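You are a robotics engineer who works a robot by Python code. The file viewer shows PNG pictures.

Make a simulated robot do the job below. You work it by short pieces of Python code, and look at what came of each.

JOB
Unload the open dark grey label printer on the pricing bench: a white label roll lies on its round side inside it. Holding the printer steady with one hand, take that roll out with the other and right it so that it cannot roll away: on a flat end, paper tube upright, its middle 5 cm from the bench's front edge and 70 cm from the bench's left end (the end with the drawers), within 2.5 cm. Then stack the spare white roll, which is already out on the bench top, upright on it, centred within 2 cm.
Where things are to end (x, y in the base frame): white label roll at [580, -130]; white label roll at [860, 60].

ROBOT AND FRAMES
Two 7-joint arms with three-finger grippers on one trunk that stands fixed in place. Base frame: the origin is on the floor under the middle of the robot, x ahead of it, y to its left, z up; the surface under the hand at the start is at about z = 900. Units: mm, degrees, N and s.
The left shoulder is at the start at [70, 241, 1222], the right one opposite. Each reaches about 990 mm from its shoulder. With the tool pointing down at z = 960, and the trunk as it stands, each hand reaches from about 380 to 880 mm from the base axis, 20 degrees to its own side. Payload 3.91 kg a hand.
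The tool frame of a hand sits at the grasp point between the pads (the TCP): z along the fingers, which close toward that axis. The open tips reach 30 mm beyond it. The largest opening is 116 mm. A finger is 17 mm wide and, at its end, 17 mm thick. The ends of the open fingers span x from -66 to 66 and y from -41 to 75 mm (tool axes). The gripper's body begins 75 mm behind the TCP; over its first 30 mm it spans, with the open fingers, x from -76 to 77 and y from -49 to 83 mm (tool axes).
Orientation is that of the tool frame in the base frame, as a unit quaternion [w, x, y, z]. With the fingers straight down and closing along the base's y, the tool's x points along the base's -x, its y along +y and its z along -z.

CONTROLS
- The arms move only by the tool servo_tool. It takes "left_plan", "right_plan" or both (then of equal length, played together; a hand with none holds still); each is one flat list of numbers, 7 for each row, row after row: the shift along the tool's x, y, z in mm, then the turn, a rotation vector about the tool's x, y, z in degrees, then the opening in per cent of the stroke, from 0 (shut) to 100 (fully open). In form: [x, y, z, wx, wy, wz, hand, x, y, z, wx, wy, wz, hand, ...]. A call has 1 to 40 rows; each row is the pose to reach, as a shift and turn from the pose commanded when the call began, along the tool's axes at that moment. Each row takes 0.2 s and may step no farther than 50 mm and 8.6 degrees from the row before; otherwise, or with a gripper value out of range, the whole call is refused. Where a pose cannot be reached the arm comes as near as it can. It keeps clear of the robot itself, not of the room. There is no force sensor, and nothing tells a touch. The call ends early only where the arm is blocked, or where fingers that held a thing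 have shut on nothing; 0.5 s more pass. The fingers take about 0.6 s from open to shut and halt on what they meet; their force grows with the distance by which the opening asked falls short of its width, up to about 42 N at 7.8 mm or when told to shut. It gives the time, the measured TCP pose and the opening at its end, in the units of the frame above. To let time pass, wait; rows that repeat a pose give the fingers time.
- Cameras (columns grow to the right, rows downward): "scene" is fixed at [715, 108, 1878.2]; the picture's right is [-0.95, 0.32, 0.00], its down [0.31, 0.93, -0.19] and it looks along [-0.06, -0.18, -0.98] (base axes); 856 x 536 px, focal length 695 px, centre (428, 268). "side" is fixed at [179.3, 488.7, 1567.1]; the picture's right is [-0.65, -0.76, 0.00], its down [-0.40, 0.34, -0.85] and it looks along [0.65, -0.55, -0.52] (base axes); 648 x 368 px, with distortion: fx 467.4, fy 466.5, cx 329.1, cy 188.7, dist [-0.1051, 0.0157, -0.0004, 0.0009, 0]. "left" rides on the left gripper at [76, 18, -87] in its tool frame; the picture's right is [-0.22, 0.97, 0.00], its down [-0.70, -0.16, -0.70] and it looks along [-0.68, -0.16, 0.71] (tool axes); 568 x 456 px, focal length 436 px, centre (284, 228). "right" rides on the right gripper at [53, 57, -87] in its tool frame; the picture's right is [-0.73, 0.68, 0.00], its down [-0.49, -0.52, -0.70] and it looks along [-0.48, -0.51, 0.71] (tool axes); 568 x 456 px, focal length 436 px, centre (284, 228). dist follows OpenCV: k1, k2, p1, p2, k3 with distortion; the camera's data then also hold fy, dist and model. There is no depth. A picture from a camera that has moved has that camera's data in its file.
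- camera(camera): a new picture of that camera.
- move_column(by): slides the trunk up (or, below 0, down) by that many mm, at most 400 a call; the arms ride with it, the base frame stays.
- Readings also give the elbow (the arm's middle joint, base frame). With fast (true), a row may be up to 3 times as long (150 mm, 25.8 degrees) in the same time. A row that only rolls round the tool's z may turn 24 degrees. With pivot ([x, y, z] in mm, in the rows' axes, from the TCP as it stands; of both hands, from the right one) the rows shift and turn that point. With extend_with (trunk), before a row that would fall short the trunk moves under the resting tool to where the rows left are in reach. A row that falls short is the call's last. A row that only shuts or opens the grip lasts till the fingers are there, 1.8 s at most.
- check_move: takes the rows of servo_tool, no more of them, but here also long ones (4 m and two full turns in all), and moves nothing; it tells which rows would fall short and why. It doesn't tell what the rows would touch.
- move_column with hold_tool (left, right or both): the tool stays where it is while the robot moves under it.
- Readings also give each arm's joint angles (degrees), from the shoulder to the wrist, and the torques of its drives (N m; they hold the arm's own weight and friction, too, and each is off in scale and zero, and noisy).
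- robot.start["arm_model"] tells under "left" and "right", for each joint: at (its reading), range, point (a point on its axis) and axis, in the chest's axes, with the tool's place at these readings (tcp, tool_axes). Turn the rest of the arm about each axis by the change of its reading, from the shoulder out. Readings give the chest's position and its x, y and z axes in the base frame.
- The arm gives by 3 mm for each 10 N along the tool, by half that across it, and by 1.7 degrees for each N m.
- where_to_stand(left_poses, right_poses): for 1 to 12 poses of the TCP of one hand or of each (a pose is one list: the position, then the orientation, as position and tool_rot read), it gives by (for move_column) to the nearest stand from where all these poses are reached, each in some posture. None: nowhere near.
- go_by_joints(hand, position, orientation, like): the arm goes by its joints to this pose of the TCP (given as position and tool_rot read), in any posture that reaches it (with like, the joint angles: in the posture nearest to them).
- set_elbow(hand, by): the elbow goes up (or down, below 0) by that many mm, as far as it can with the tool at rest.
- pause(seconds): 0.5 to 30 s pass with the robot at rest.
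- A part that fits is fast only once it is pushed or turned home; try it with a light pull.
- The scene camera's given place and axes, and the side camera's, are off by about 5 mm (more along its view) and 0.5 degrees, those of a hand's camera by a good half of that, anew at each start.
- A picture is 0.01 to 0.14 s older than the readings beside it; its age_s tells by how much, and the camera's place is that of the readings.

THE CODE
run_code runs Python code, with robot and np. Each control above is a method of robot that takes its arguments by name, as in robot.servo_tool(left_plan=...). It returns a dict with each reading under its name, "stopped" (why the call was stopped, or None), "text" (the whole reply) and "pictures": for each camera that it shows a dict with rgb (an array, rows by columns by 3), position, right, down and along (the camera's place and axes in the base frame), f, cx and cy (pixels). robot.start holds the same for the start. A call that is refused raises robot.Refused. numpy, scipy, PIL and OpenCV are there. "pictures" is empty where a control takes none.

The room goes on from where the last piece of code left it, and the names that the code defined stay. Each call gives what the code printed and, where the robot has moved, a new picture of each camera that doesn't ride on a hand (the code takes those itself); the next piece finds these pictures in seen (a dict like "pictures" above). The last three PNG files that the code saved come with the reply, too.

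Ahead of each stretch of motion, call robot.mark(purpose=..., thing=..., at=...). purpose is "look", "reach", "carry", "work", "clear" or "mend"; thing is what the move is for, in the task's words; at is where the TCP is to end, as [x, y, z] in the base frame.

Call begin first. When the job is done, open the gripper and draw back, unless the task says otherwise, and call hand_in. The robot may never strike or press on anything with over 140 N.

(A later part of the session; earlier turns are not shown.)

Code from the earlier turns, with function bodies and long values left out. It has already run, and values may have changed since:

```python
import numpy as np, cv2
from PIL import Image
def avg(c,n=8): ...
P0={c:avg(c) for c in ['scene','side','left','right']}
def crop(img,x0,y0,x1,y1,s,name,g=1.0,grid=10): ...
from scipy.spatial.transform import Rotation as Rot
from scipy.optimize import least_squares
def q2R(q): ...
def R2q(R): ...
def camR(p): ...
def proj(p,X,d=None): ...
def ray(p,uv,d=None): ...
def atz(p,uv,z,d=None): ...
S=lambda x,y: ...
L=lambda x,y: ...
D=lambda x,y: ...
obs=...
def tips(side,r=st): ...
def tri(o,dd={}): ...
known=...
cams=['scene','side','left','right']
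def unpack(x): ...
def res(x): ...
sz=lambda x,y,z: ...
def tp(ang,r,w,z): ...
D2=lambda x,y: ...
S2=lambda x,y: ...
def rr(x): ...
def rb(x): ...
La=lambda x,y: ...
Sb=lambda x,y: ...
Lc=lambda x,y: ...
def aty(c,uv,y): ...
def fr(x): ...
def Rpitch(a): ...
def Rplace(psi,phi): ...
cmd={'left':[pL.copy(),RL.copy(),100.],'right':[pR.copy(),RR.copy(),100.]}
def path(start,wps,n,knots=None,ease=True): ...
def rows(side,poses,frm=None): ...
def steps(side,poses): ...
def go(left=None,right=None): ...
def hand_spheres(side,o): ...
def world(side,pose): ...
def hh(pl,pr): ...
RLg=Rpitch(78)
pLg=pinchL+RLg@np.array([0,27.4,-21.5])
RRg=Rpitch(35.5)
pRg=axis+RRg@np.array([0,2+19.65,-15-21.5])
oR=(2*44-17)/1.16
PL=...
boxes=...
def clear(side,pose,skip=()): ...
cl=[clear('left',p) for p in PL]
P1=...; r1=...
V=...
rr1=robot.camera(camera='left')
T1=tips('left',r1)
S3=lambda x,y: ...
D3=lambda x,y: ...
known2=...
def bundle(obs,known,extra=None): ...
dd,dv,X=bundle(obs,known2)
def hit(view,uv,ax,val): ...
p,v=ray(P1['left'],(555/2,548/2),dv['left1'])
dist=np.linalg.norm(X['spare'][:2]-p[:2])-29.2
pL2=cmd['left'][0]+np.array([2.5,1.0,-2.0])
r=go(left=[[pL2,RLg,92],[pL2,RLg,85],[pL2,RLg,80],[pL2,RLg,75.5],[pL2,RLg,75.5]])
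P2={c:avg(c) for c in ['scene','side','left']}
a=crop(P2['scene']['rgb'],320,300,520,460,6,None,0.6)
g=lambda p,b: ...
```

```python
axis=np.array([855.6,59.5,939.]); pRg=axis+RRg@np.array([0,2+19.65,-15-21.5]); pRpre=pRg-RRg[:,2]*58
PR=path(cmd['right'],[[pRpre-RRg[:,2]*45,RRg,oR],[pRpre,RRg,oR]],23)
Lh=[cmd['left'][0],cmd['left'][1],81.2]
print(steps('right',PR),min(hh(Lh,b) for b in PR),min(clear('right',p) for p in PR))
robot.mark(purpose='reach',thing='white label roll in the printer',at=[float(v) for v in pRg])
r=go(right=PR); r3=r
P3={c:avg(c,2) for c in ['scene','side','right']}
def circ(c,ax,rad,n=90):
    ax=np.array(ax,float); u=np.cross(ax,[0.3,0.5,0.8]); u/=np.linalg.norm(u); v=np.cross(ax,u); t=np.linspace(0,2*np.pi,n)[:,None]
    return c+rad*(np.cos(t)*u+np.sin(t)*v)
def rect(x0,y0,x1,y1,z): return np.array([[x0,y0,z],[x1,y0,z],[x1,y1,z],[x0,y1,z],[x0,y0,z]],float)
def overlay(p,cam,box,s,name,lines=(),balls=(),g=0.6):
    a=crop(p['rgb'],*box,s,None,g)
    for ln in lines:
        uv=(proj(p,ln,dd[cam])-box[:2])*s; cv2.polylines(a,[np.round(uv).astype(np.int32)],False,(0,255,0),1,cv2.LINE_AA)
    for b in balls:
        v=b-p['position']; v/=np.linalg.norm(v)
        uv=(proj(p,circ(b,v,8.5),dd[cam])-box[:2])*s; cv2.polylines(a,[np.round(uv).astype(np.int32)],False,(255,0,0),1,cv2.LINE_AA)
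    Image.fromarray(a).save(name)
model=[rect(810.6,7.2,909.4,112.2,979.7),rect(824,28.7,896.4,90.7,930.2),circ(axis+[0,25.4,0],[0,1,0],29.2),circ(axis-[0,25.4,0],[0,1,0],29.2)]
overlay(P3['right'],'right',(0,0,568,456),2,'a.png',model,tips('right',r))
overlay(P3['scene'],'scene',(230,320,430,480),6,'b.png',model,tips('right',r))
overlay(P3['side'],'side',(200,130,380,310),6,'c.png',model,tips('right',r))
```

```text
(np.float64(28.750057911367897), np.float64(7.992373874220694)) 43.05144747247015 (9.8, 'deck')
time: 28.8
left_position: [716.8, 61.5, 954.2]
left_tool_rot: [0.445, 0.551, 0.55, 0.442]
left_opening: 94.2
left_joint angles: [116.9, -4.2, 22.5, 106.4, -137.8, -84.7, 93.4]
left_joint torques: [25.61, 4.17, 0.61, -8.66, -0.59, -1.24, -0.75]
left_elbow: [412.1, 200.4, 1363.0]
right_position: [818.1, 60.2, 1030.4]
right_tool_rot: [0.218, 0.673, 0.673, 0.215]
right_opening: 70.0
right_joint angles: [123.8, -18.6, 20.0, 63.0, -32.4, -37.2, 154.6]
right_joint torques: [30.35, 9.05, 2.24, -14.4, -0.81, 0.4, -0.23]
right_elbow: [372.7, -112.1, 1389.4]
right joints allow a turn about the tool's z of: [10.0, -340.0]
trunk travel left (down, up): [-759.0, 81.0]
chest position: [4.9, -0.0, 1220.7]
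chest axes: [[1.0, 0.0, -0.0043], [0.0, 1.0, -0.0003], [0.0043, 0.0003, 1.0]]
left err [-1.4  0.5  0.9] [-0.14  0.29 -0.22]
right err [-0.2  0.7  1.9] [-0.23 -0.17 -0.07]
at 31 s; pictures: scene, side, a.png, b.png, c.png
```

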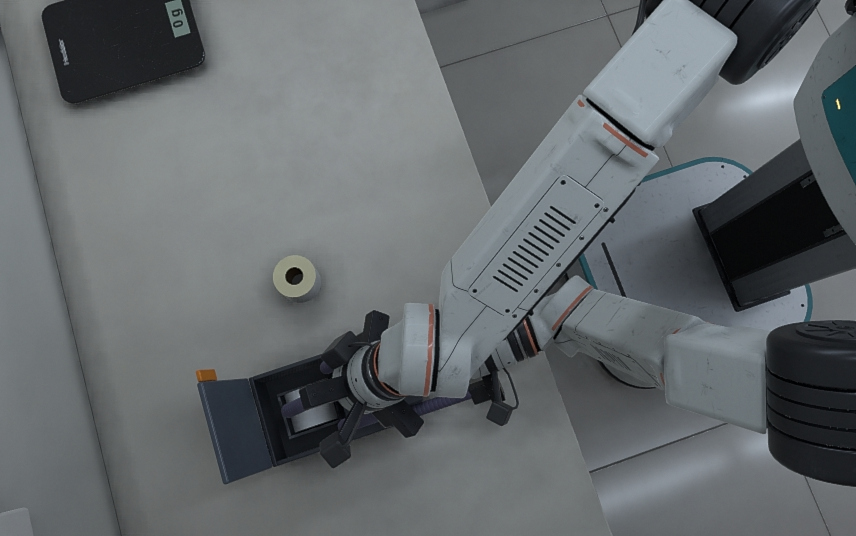

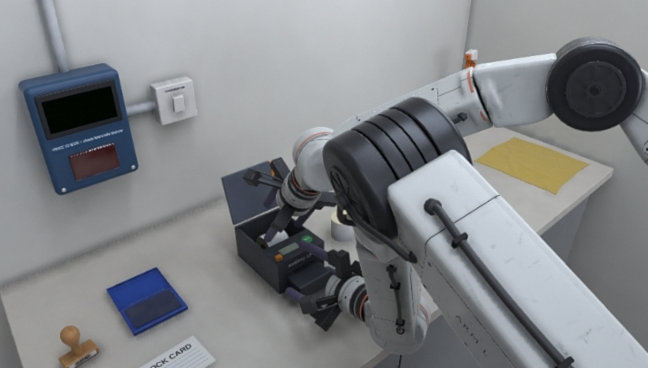

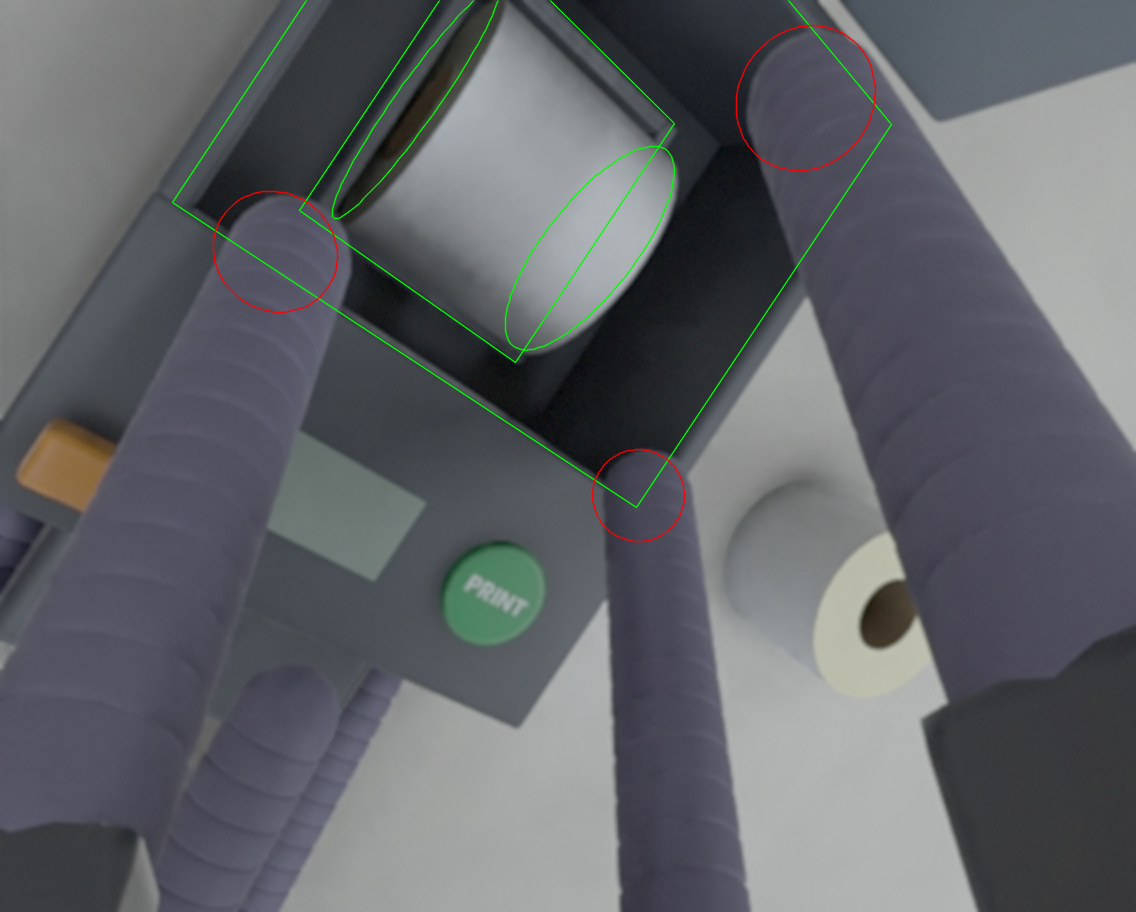

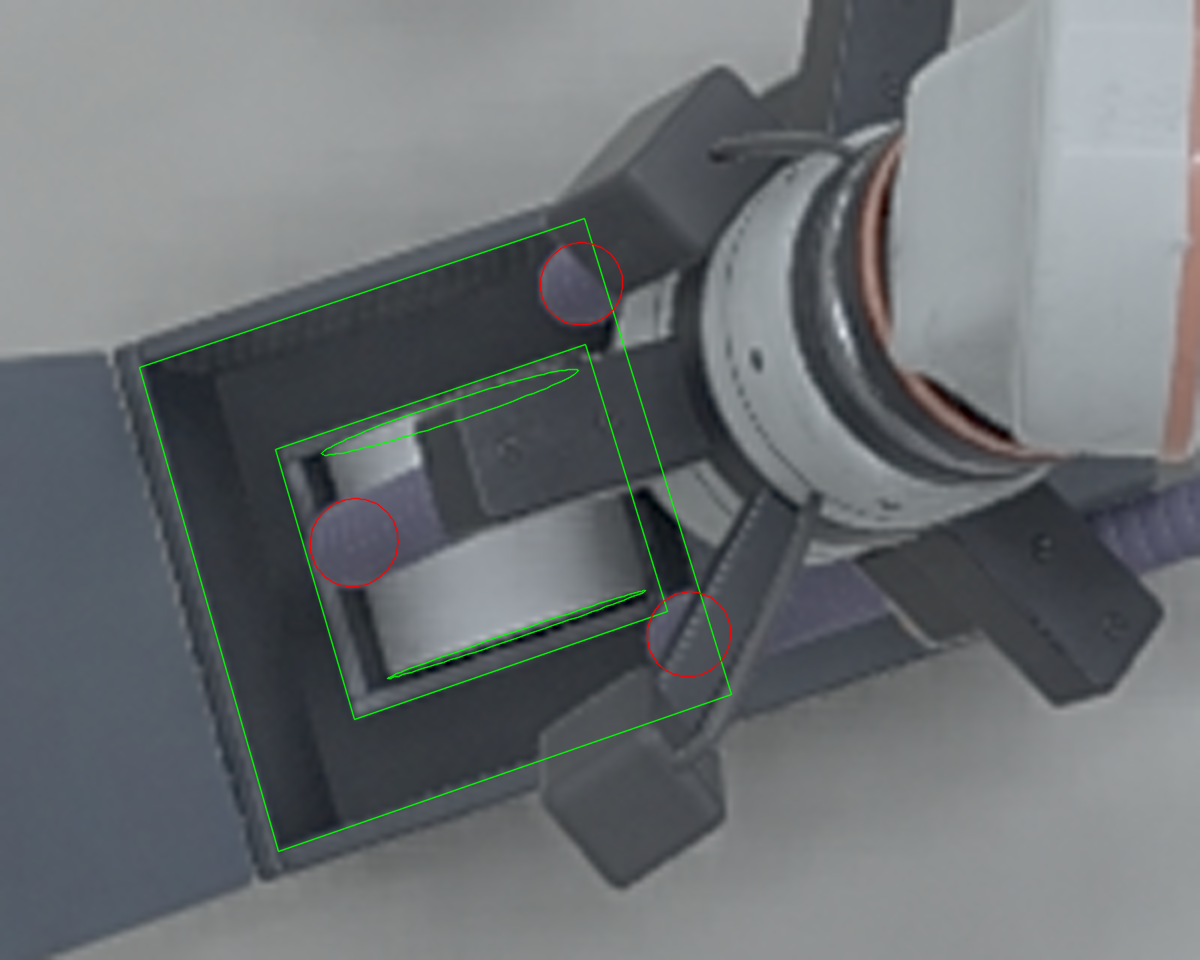

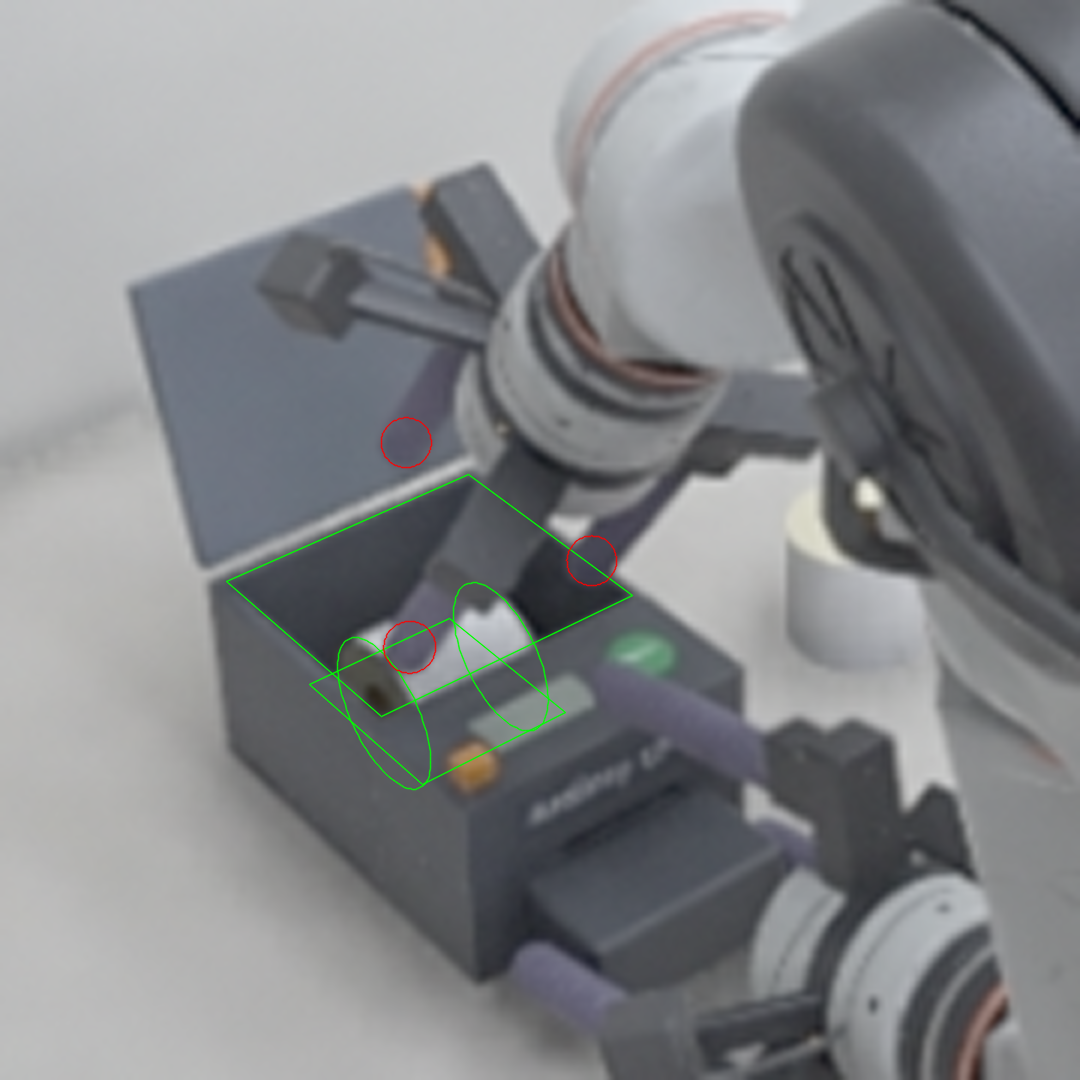

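```python
from scipy.ndimage import map_coordinates, gaussian_filter
def raycap(p,uv,d,A,B):
    c,v=ray(p,uv,d); t=np.linspace(0,1,400)[:,None]; Q=A+(B-A)*t-c
    return np.linalg.norm(Q-np.outer(Q@v,v),axis=1).min()
def snap(img,uv,n,w=6):
    s=np.arange(-w,w+.01,.25); pts=np.array(uv)[None]-0.5+s[:,None]*n
    v=np.stack([map_coordinates(img[...,k],[pts[:,1],pts[:,0]],order=1,mode='nearest') for k in range(3)],1)
    gr=np.linalg.norm(v[4:]-v[:-4],axis=1); i=gr.argmax(); return np.array(uv)+s[i+2]*n,gr[i]
im3=gaussian_filter((P3['right']['rgb']/255)**.6*255,(0.8,0.8,0))
Rr=q2R(r3['right_tool_rot']); T3=tips('right',r3)
fs={2:[((190,310),(1,.5)),((140,402),(1,.5)),((20,642),(1,.5)),((290,465),(1,.3)),((255,575),(1,.3)),((220,680),(1,.3)),((349,245),(1,-.3))],
1:[((608,650),(1,0)),((620,890),(1,0)),((695,510),(1,0)),((715,660),(1,0)),((748,890),(1,0)),((645,451),(0,1)),((610,473),(1,.7))],
0:[((770,200),(1,-.35)),((820,340),(1,-.35)),((940,688),(1,-.35)),((1000,255),(1,-.7)),((1120,432),(1,-.7)),((930,150),(1,-.7)),((765,55),(1,.8))]}
E=[]
for i,l in fs.items():
    for uv,n in l:
        n=np.array(n,float);n/=np.linalg.norm(n); q,gq=snap(im3,np.array(uv)/2,n,3); E.append((i,q))
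def rc(d): return np.r_[[(raycap(P3['right'],q,d,T3[i],T3[i]-Rr[:,2]*100)-8.5)/0.2 for i,q in E],d/np.array([3,3,5,.3,.3,.3])]
s=least_squares(rc,np.zeros(6)+1e-2,loss='soft_l1'); print(s.x.round(2),(s.fun[:-6]*.2).round(2)); dd['right']=s.x
def fitroll(p,cam,c0,a0,h=50.6,rad=29.2): 
    a0=np.array(a0,float); return [circ(c0+a0*h/2,a0,rad),circ(c0-a0*h/2,a0,rad),circ(c0+a0*h/2,a0,12)]
model=[rect(810.6,7.2,909.4,112.2,979.7),rect(824,28.7,896.4,90.7,930.2)]+fitroll(0,0,axis,[0,1,0])+fitroll(0,0,np.array([824.4,-114.7,924.3]),[0,0,1],49)
overlay(P3['right'],'right',(50,0,500,380),3,'a.png',model,T3)
```

```text
[-2.67  1.08 -1.78  0.03  0.17  0.23] [ 0.06  0.12  0.04 -0.25  0.1   0.07  0.09 -0.42 -0.65 -0.15 -0.04 -0.14
 -0.02 -0.03  0.08 -0.24 -0.05 -0.06 -0.1  -0.06  0.02]
at 31 s; pictures: a.png
```

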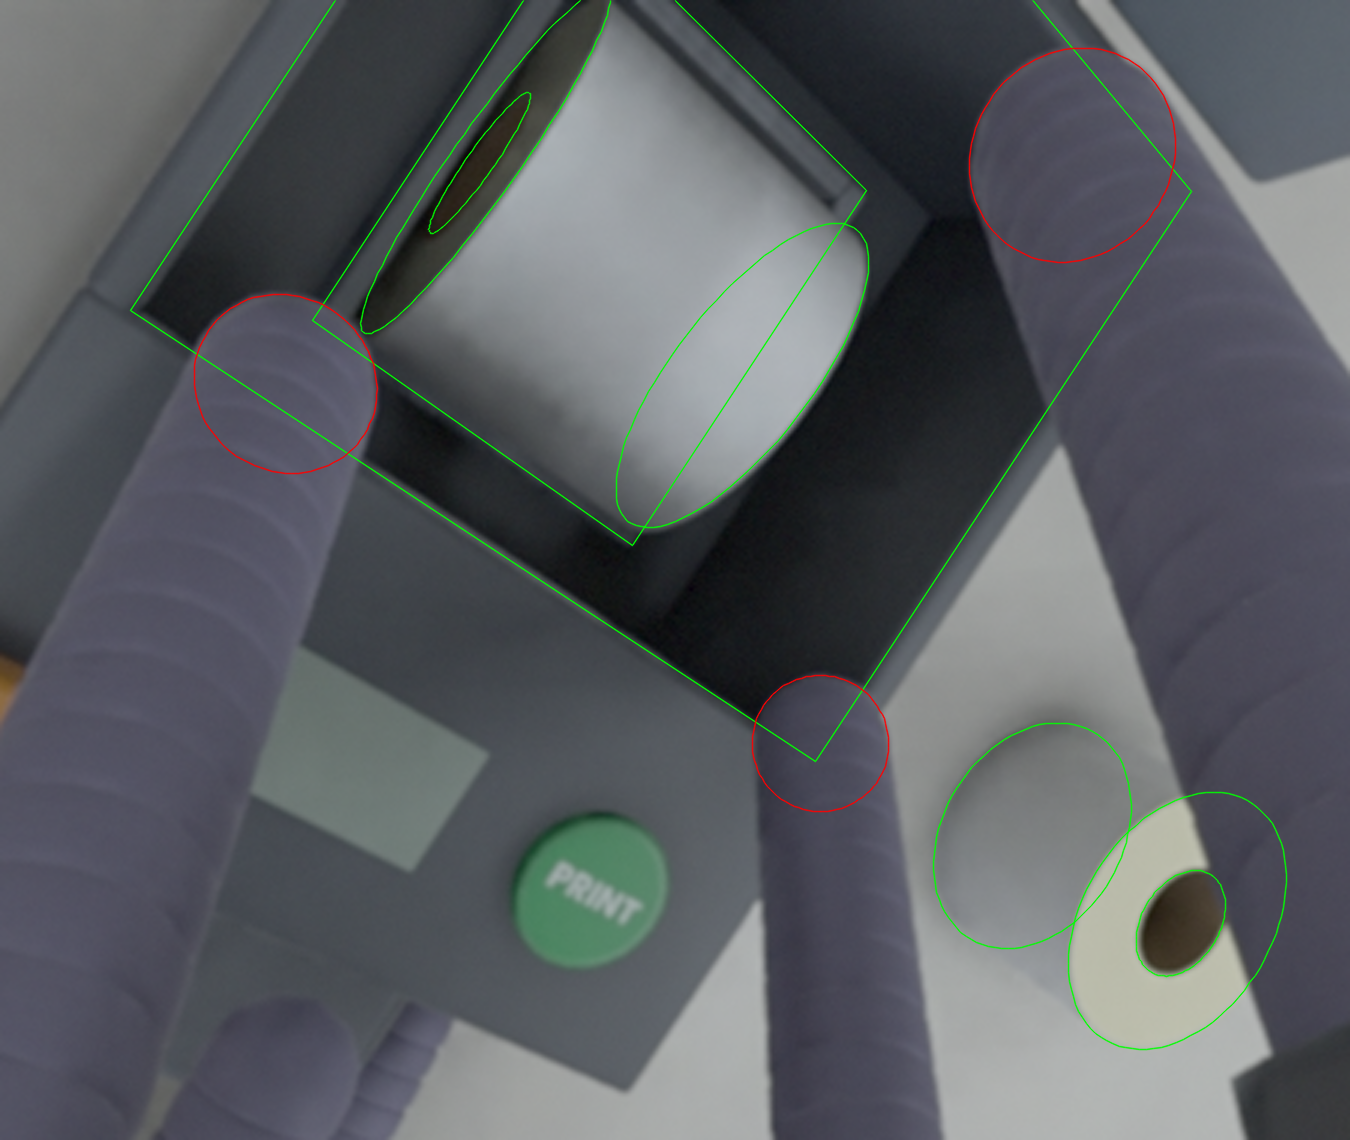

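```python
pg=pRg+np.array([0.2,-0.4,-1.2])
PR=path(cmd['right'],[[pg,RRg,oR]],6)+[[pg,RRg,56],[pg,RRg,50],[pg,RRg,44]]
print(min(clear('right',p) for p in PR[:6]))
robot.mark(purpose='reach',thing='white label roll in the printer',at=[float(v) for v in pRg])
r=go(right=PR); r4=r
P4={c:avg(c,1) for c in ['right']}
overlay(P4['right'],'right',(0,0,568,456),2,'a.png',model,tips('right',r))
```

```text
(3.0, 'deck')
time: 38.7
left_position: [717.0, 61.3, 954.2]
left_tool_rot: [0.446, 0.55, 0.551, 0.443]
left_opening: 94.2
left_joint angles: [116.9, -4.3, 22.5, 106.4, -137.5, -85.0, 93.5]
left_joint torques: [25.36, 3.84, 0.92, -8.43, -0.74, -0.97, -0.78]
left_elbow: [412.1, 200.4, 1363.0]
right_position: [851.4, 58.2, 982.3]
right_tool_rot: [0.214, 0.675, 0.673, 0.215]
right_opening: 59.0
right_joint angles: [112.9, -18.8, 17.9, 50.9, -31.8, -38.6, 151.2]
right_joint torques: [32.8, 7.15, 2.4, -14.86, -0.87, 0.37, -0.27]
right_elbow: [401.3, -111.9, 1328.5]
right joints allow a turn about the tool's z of: [20.0, -340.0]
trunk travel left (down, up): [-759.0, 81.0]
chest position: [5.1, 0.3, 1220.7]
chest axes: [[1.0, 0.0, -0.0045], [0.0, 1.0, -0.0005], [0.0045, 0.0005, 1.0]]
left err [-1.2  0.3  0.9] [-0.24  0.16 -0.09]
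right err [-0.8 -0.9  2.2] [ 0.13  0.19 -0.13]
at 39 s; pictures: scene, side, a.png
```

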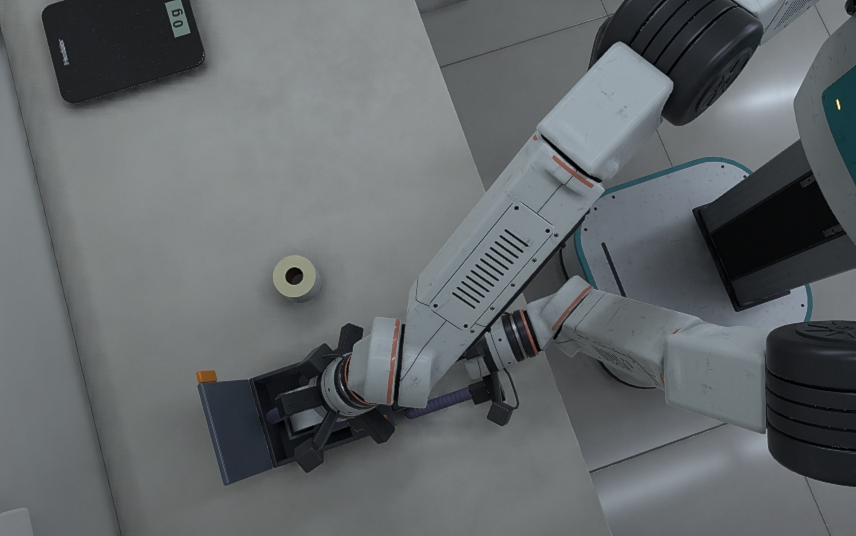

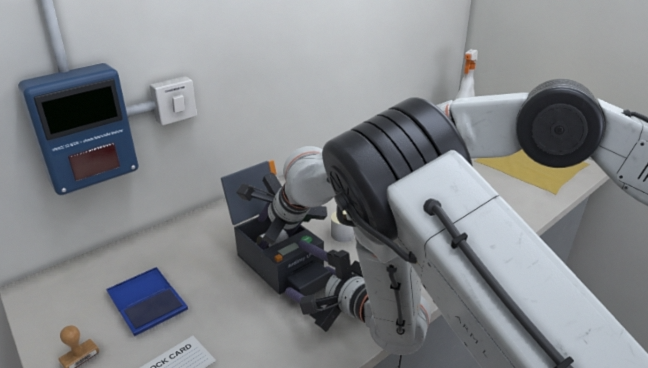

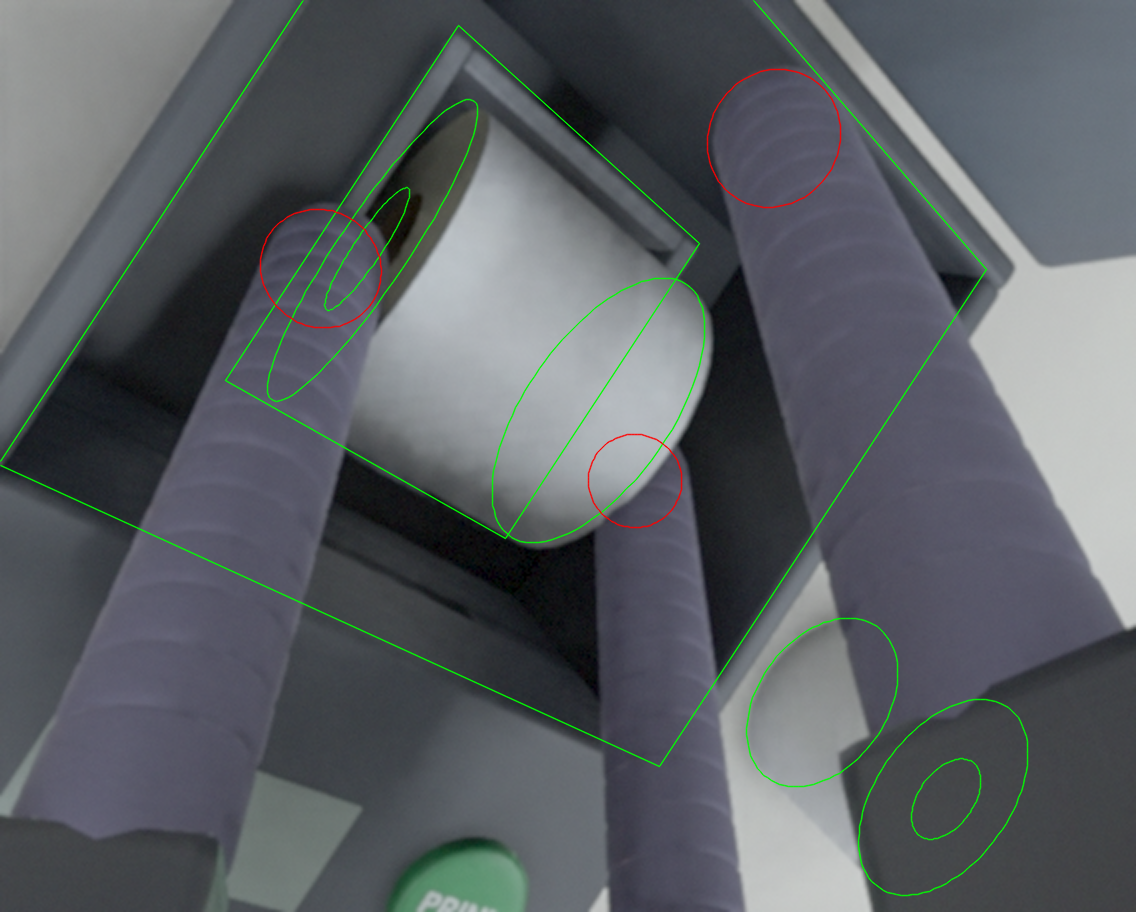

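```python
R4=q2R(r4['right_tool_rot']); cT=R4.T@(np.array([855.6,58.3,939.3])-np.array(r4['right_position'])); print(cT)
psi,phi=70,27
Rp=Rplace(psi,phi); hd=np.array([np.cos(np.radians(psi)),np.sin(np.radians(psi)),0])
goal=np.array([580,-130,900.]); piv=goal+30.5*hd
pP=piv-Rp@(cT+np.array([-24.8,0,29.2])); print(pP)
def mix(A,B,f): return A@Rot.from_rotvec(f*Rot.from_matrix(A.T@B).as_rotvec()).as_matrix()
W=[[pg+[-1,0,45],RRg,44],[pg+[-8,-8,92],RRg,44],[np.array([770,-85,1075.]),mix(RRg,Rp,.35),44],[np.array([635,-150,1010.]),mix(RRg,Rp,.92),44],[pP+[0,0,14],Rp,44]]
PR=path(cmd['right'],W,27,knots=[0,.13,.25,.54,.86,1])
def rollclear(pose):
    Q=np.vstack([circ(cT+[x,0,0],[1,0,0],29.2,40) for x in(-25,0,25)])@pose[1].T+pose[0]
    b=min((round(float(np.linalg.norm(np.maximum(np.maximum(np.array(lo)-Q,Q-np.array(hi)),0),axis=1).min()),1),k) for k,(lo,hi) in boxes.items() if k!='cradle')
    A,ra=world('left',Lh); return b,round(float((np.linalg.norm(Q[:,None]-A[None],axis=2)-ra).min()))
boxes['bench']=([528,-1300,860],[1130,568,900])
print(steps('right',PR))
for p in PR: print(p[0].round(),round(hh(Lh,p)),clear('right',p),rollclear(p))
print(robot.check_move(right_plan=rows('right',PR+[[pP,Rp,44],[pP-50*hd,Rp,44]]))['text'])
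```

```text
[ 1.47119406e-02 -2.14250371e+01  3.75182298e+01]
[ 594.08121313 -153.95480264  952.37329586]
(np.float64(33.40040516164372), np.float64(7.0267982613386195))
[852.  59. 984.] 35 (10.2, 'wallB') ((12.0, 'bench'), 85)
[852.  59. 990.] 39 (13.0, 'wallB') ((16.1, 'deck'), 82)
[852.  59. 998.] 44 (14.1, 'wallR') ((16.0, 'deck'), 78)
[ 852.   59. 1008.] 50 (14.1, 'wallR') ((15.8, 'deck'), 75)
[ 851.   59. 1019.] 59 (17.0, 'wallR') ((15.4, 'deck'), 71)
[ 851.   59. 1034.] 70 (26.0, 'wallR') ((16.0, 'deck'), 67)
[ 849.   57. 1054.] 79 (34.4, 'lid11') ((23.0, 'deck'), 65)
[ 846.   53. 1070.] 84 (41.8, 'lid14') ((27.5, 'wallR'), 65)
[ 841.   46. 1073.] 81 (47.0, 'lid14') ((24.9, 'wallR'), 61)
[ 833.   28. 1074.] 74 (55.0, 'lid14') ((20.3, 'wallR'), 53)
[ 821.    2. 1074.] 70 (60.5, 'wallR') ((22.5, 'wallR'), 49)
[ 807.  -28. 1075.] 75 (62.5, 'green') ((27.3, 'green'), 57)
[ 791.  -57. 1075.] 88 (72.0, 'deck') ((35.7, 'deck'), 72)
[ 775.  -80. 1075.] 103 (80.9, 'spare') ((48.6, 'spare'), 86)
[ 757.  -95. 1074.] 115 (85.1, 'spare') ((54.0, 'spare'), 94)
[ 737. -109. 1068.] 124 (91.2, 'spare') ((62.3, 'spare'), 101)
[ 715. -121. 1058.] 114 (98.3, 'spare') ((74.4, 'spare'), 89)
[ 693. -132. 1047.] 105 (98.0, 'spare') ((79.3, 'bench'), 78)
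[ 672. -140. 1035.] 99 (87.9, 'bench') ((71.1, 'bench'), 72)
[ 654. -146. 1023.] 97 (76.8, 'bench') ((62.8, 'bench'), 69)
[ 639. -149. 1013.] 95 (66.7, 'bench') ((54.9, 'bench'), 68)
[ 626. -151. 1003.] 95 (57.5, 'bench') ((46.9, 'bench'), 69)
[ 616. -152.  993.] 96 (48.3, 'bench') ((38.7, 'bench'), 71)
[ 608. -153.  984.] 97 (39.6, 'bench') ((30.7, 'bench'), 71)
[ 602. -154.  977.] 99 (32.0, 'bench') ((23.6, 'bench'), 70)
[ 597. -154.  971.] 101 (26.0, 'bench') ((17.9, 'bench'), 69)
[ 594. -154.  966.] 102 (21.9, 'bench') ((13.8, 'bench'), 69)
every row is in reach
at 41 s; pictures: scene, side
```

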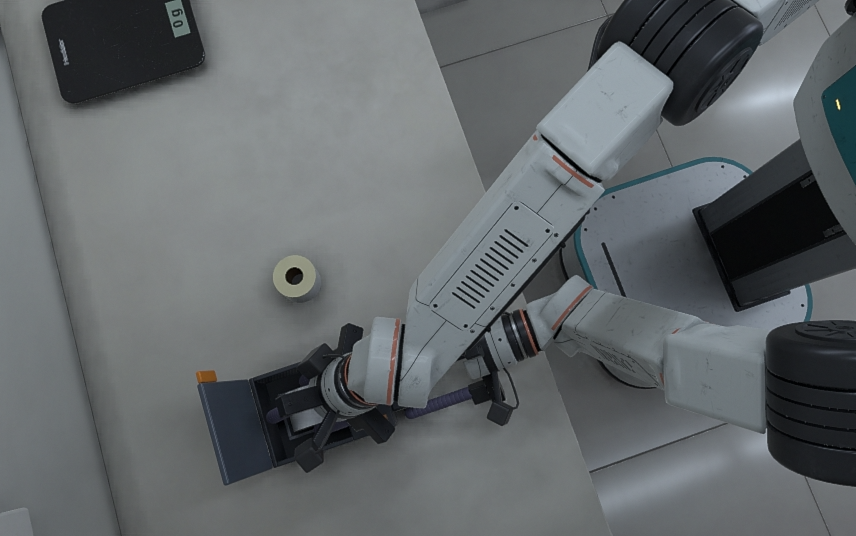

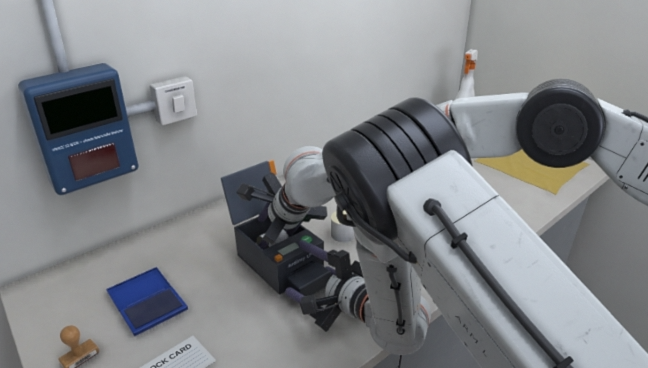

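```python
robot.mark(purpose='carry',thing='white label roll from the printer',at=[float(v) for v in pP])
r=go(right=PR); r5=r
P5={c:avg(c,1) for c in ['right','scene']}
R5=q2R(r['right_tool_rot']); c5=np.array(r['right_position'])+R5@cT
m=fitroll(0,0,c5,R5[:,0],49.6)
overlay(P5['right'],'right',(0,0,568,456),2,'a.png',m,tips('right',r))
overlay(P5['scene'],'scene',(400,130,540,270),7,'b.png',m,tips('right',r))
```

```text
time: 48.4
left_position: [717.3, 60.4, 954.8]
left_tool_rot: [0.442, 0.55, 0.552, 0.444]
left_opening: 94.2
left_joint angles: [116.8, -4.3, 22.5, 106.1, -137.2, -84.6, 93.2]
left_joint torques: [24.79, 3.73, 2.11, -6.68, -1.47, -1.51, -0.45]
left_elbow: [412.1, 200.4, 1363.0]
right_position: [594.1, -153.3, 967.6]
right_tool_rot: [-0.299, 0.699, 0.489, 0.428]
right_opening: 59.0
right_joint angles: [98.8, 66.1, 58.0, 110.8, -12.8, -26.5, 99.7]
right_joint torques: [20.19, -2.83, 19.14, 2.18, 0.49, 0.21, -0.36]
right_elbow: [248.6, -567.9, 1230.8]
right joints allow a turn about the tool's z of: [130.0, -310.0]
trunk travel left (down, up): [-759.0, 81.0]
chest position: [4.8, -1.9, 1223.0]
chest axes: [[1.0, 0.0, -0.0039], [0.0, 1.0, 0.0013], [0.0039, -0.0013, 1.0]]
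left err [-0.9 -0.6  1.5] [0.02 0.4  0.23]
right err [0.  0.7 1.2] [-0.07 -0.01 -0.07]
at 49 s; pictures: scene, side, a.png, b.png
```

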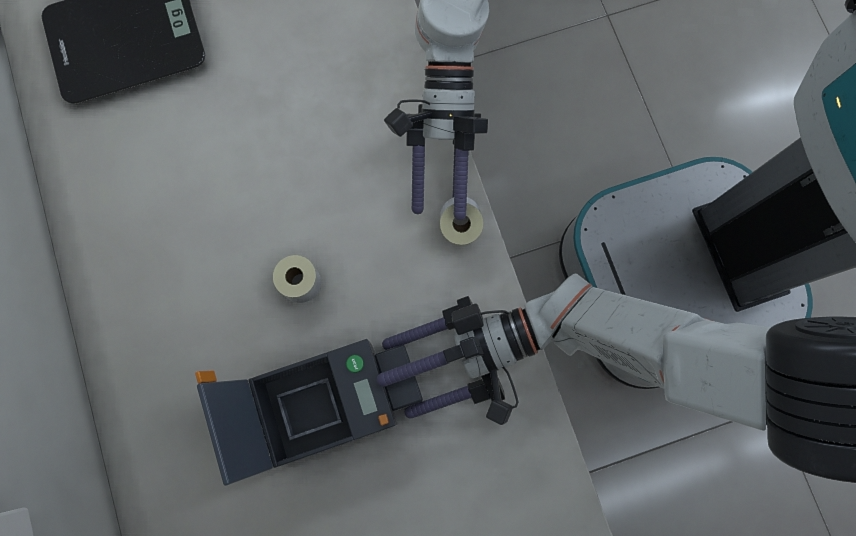

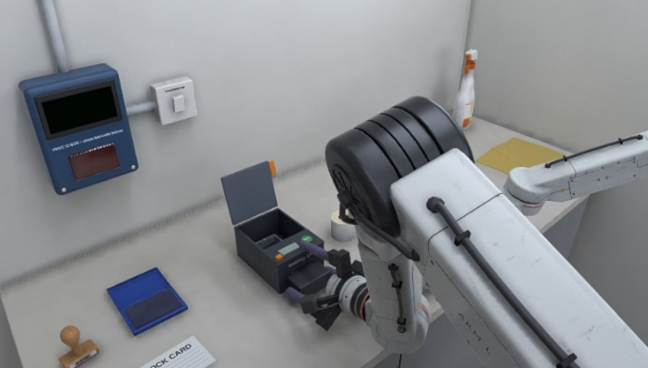

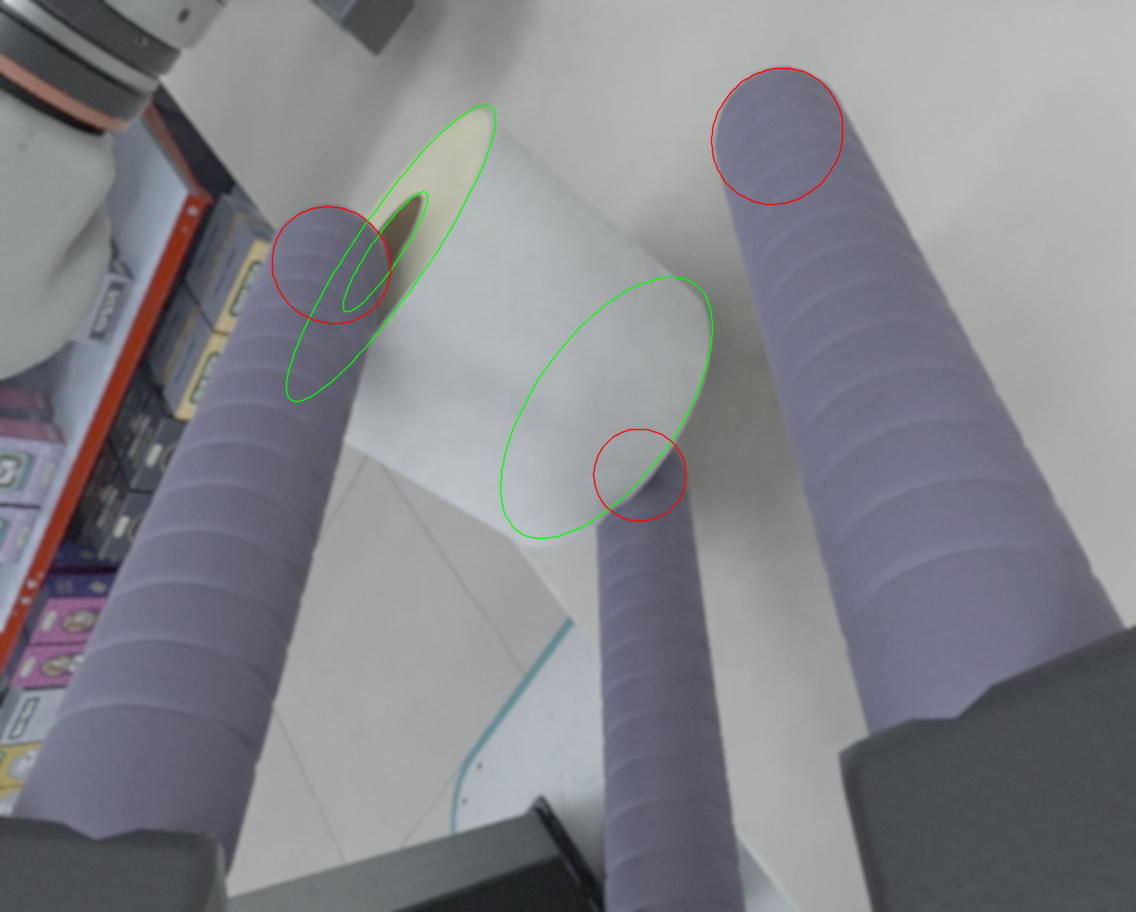

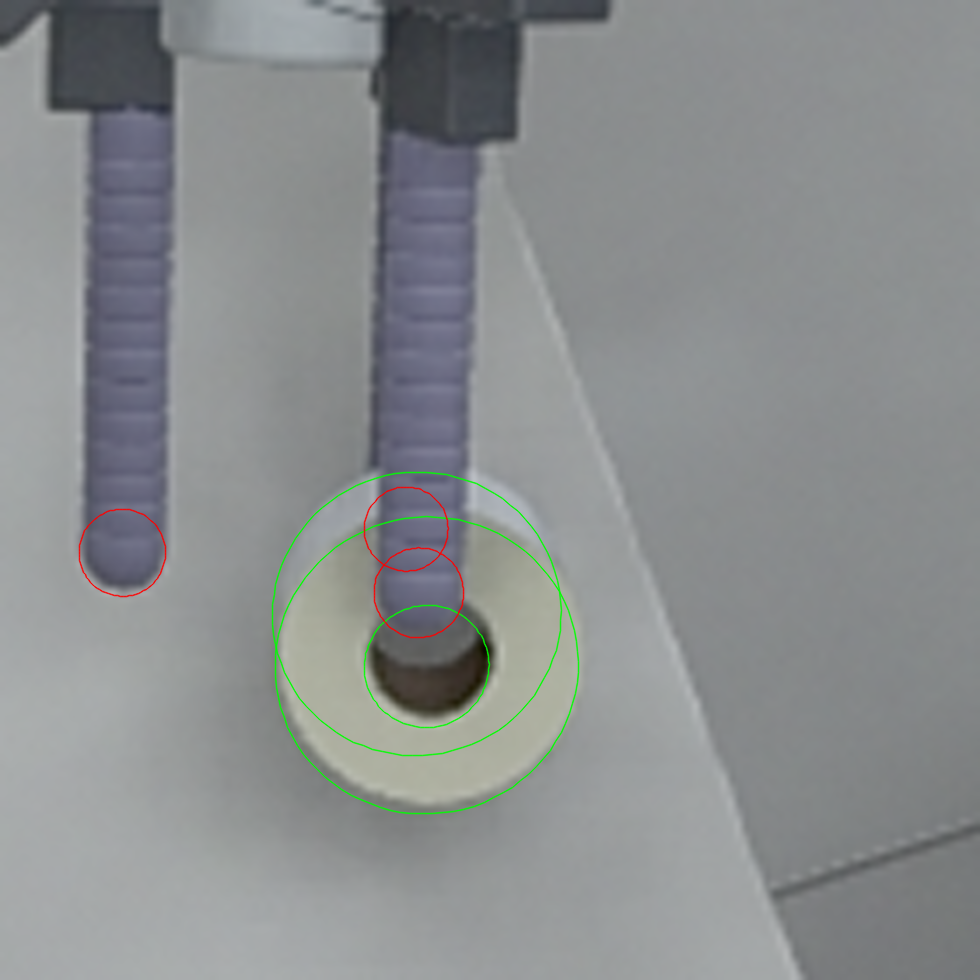

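```python
pd=pP+[0,-0.3,-1.8]
PR=path(cmd['right'],[[pd,Rp,44]],5)+[[pd,Rp,47.5],[pd,Rp,50.7],[pd,Rp,53.7],[pd,Rp,56.7]]
robot.mark(purpose='carry',thing='white label roll from the printer',at=[float(v) for v in pP])
r=go(right=PR); r6=r
P6={c:avg(c,1) for c in ['right','scene']}
R5=q2R(r['right_tool_rot']); c5=np.array(r['right_position'])+R5@cT
m=fitroll(0,0,c5,R5[:,0],49.6); print(m[1][:,2].min(),tips('right',r))
overlay(P6['right'],'right',(0,0,568,456),2,'a.png',m,tips('right',r))
overlay(P6['scene'],'scene',(400,130,540,270),7,'b.png',m,tips('right',r))
```

```text
time: 52.3
left_position: [717.4, 60.4, 954.8]
left_tool_rot: [0.444, 0.55, 0.552, 0.443]
left_opening: 94.2
left_joint angles: [116.8, -4.3, 22.4, 106.1, -137.4, -84.5, 93.3]
left_joint torques: [24.69, 3.8, 1.98, -6.54, -1.39, -1.44, -0.42]
left_elbow: [412.1, 200.4, 1363.0]
right_position: [594.9, -153.2, 951.7]
right_tool_rot: [-0.301, 0.699, 0.488, 0.428]
right_opening: 65.2
right_joint angles: [95.4, 65.6, 59.6, 109.6, -11.0, -26.3, 96.3]
right_joint torques: [19.86, -1.48, 18.27, 2.62, 0.32, 0.2, -0.36]
right_elbow: [250.9, -568.5, 1222.4]
right joints allow a turn about the tool's z of: [130.0, -310.0]
trunk travel left (down, up): [-759.0, 81.0]
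chest position: [4.8, -2.1, 1223.0]
chest axes: [[1.0, 0.0, -0.0039], [0.0, 1.0, 0.0015], [0.0039, -0.0015, 1.0]]
left err [-0.8 -0.6  1.5] [-0.16  0.34  0.07]
right err [0.8 1.1 1.1] [ 0.14  0.14 -0.05]
899.4670889982584 [[ 640.05334873 -149.27271646  941.84040858]
 [ 576.52410626 -143.23942039  910.29259266]
 [ 587.75677488 -113.03158597  973.766555  ]]
at 53 s; pictures: scene, side, a.png, b.png
```

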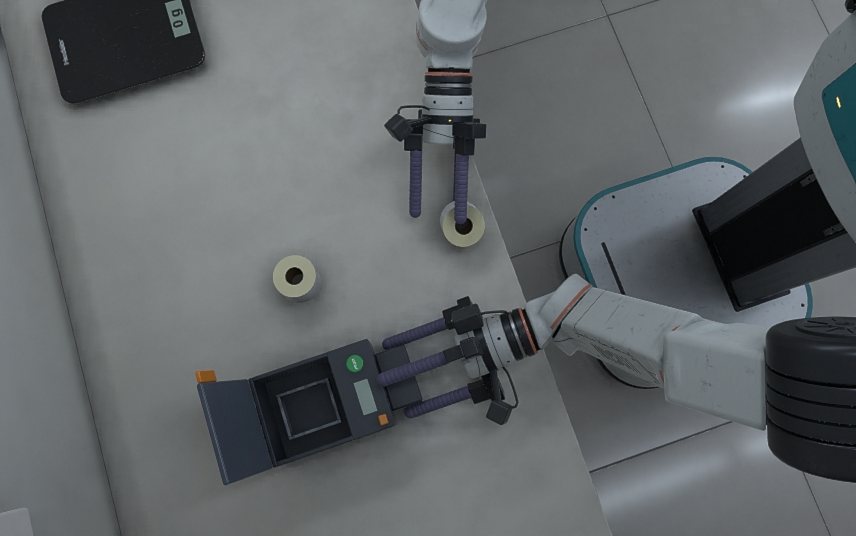

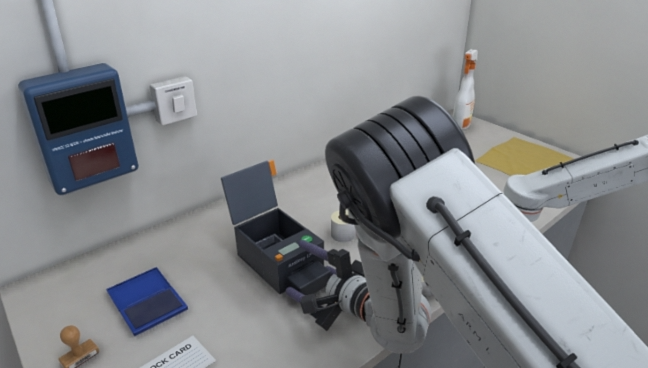

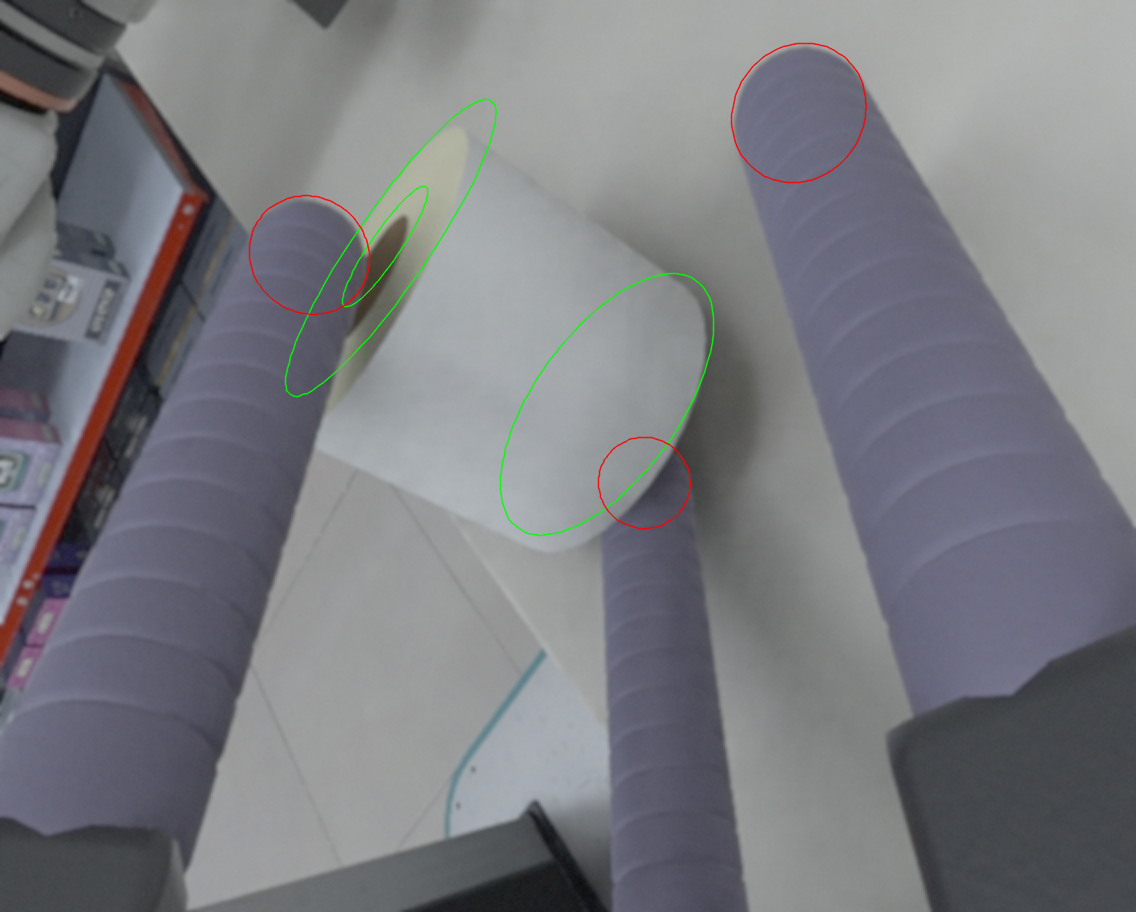

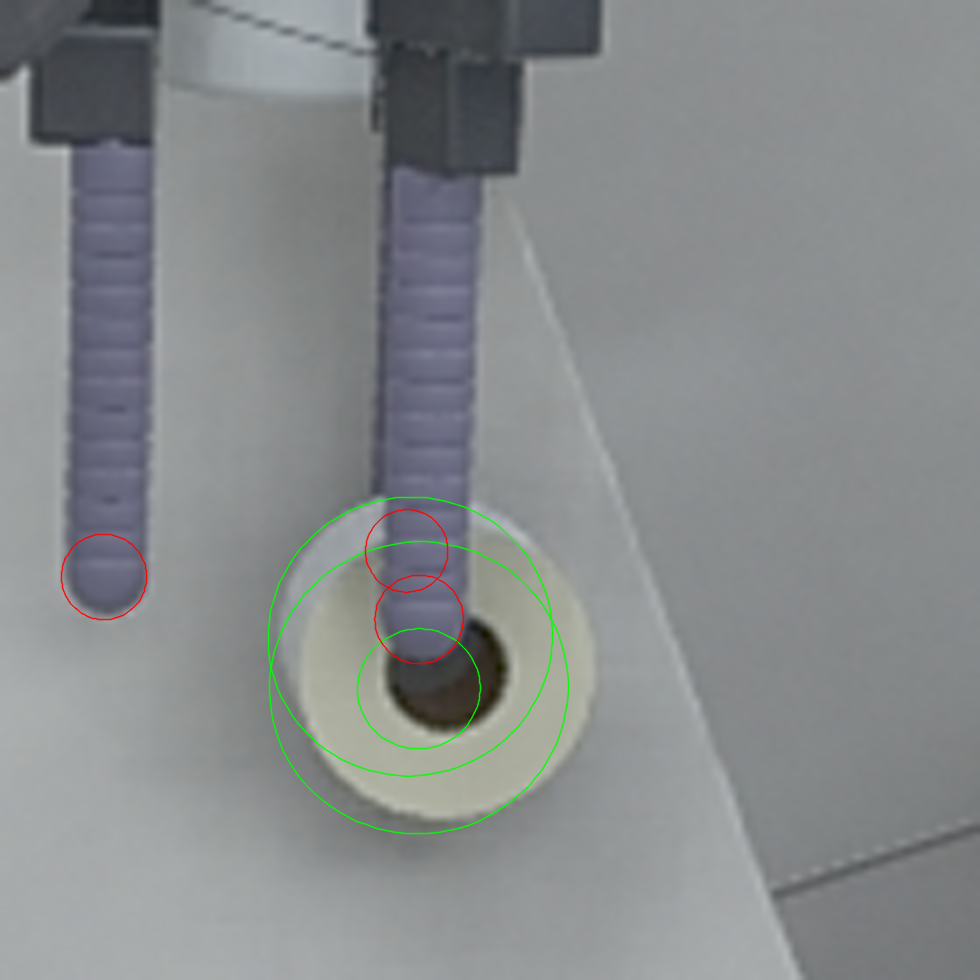

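```python
pw=pd-36*hd-2.5*Rp[:,1]
PR=path(cmd['right'],[[pw,Rp,56.7]],14,ease=False)
robot.mark(purpose='clear',thing='white label roll from the printer',at=[float(v) for v in pw])
r=go(right=PR); r7=r
P7={c:avg(c,1) for c in ['right','scene']}
m=fitroll(0,0,goal+[0,0,24.5],[0,0,1],49.6)
overlay(P7['right'],'right',(0,0,568,456),2,'a.png',m,tips('right',r))
overlay(P7['scene'],'scene',(400,130,540,270),7,'b.png',m,tips('right',r))
```

```text
time: 56.7
left_position: [717.4, 60.3, 954.8]
left_tool_rot: [0.444, 0.55, 0.552, 0.443]
left_opening: 94.2
left_joint angles: [116.8, -4.3, 22.4, 106.1, -137.4, -84.5, 93.3]
left_joint torques: [24.75, 4.1, 1.74, -6.51, -1.04, -1.44, -0.48]
left_elbow: [412.1, 200.4, 1363.0]
right_position: [580.7, -187.5, 953.5]
right_tool_rot: [-0.302, 0.698, 0.487, 0.429]
right_opening: 65.2
right_joint angles: [96.9, 70.6, 58.1, 110.6, -10.7, -30.4, 96.1]
right_joint torques: [18.5, -1.63, 17.99, 2.41, 0.49, 0.08, -0.4]
right_elbow: [220.3, -580.6, 1222.2]
right joints allow a turn about the tool's z of: [130.0, -310.0]
trunk travel left (down, up): [-759.0, 81.0]
chest position: [4.7, -2.3, 1223.0]
chest axes: [[1.0, 0.0, -0.0038], [0.0, 1.0, 0.0016], [0.0038, -0.0016, 1.0]]
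left err [-0.8 -0.7  1.5] [-0.16  0.34  0.07]
right err [ 1.3 -0.3  2.9] [ 0.36  0.1  -0.06]
at 58 s; pictures: scene, side, a.png, b.png
```

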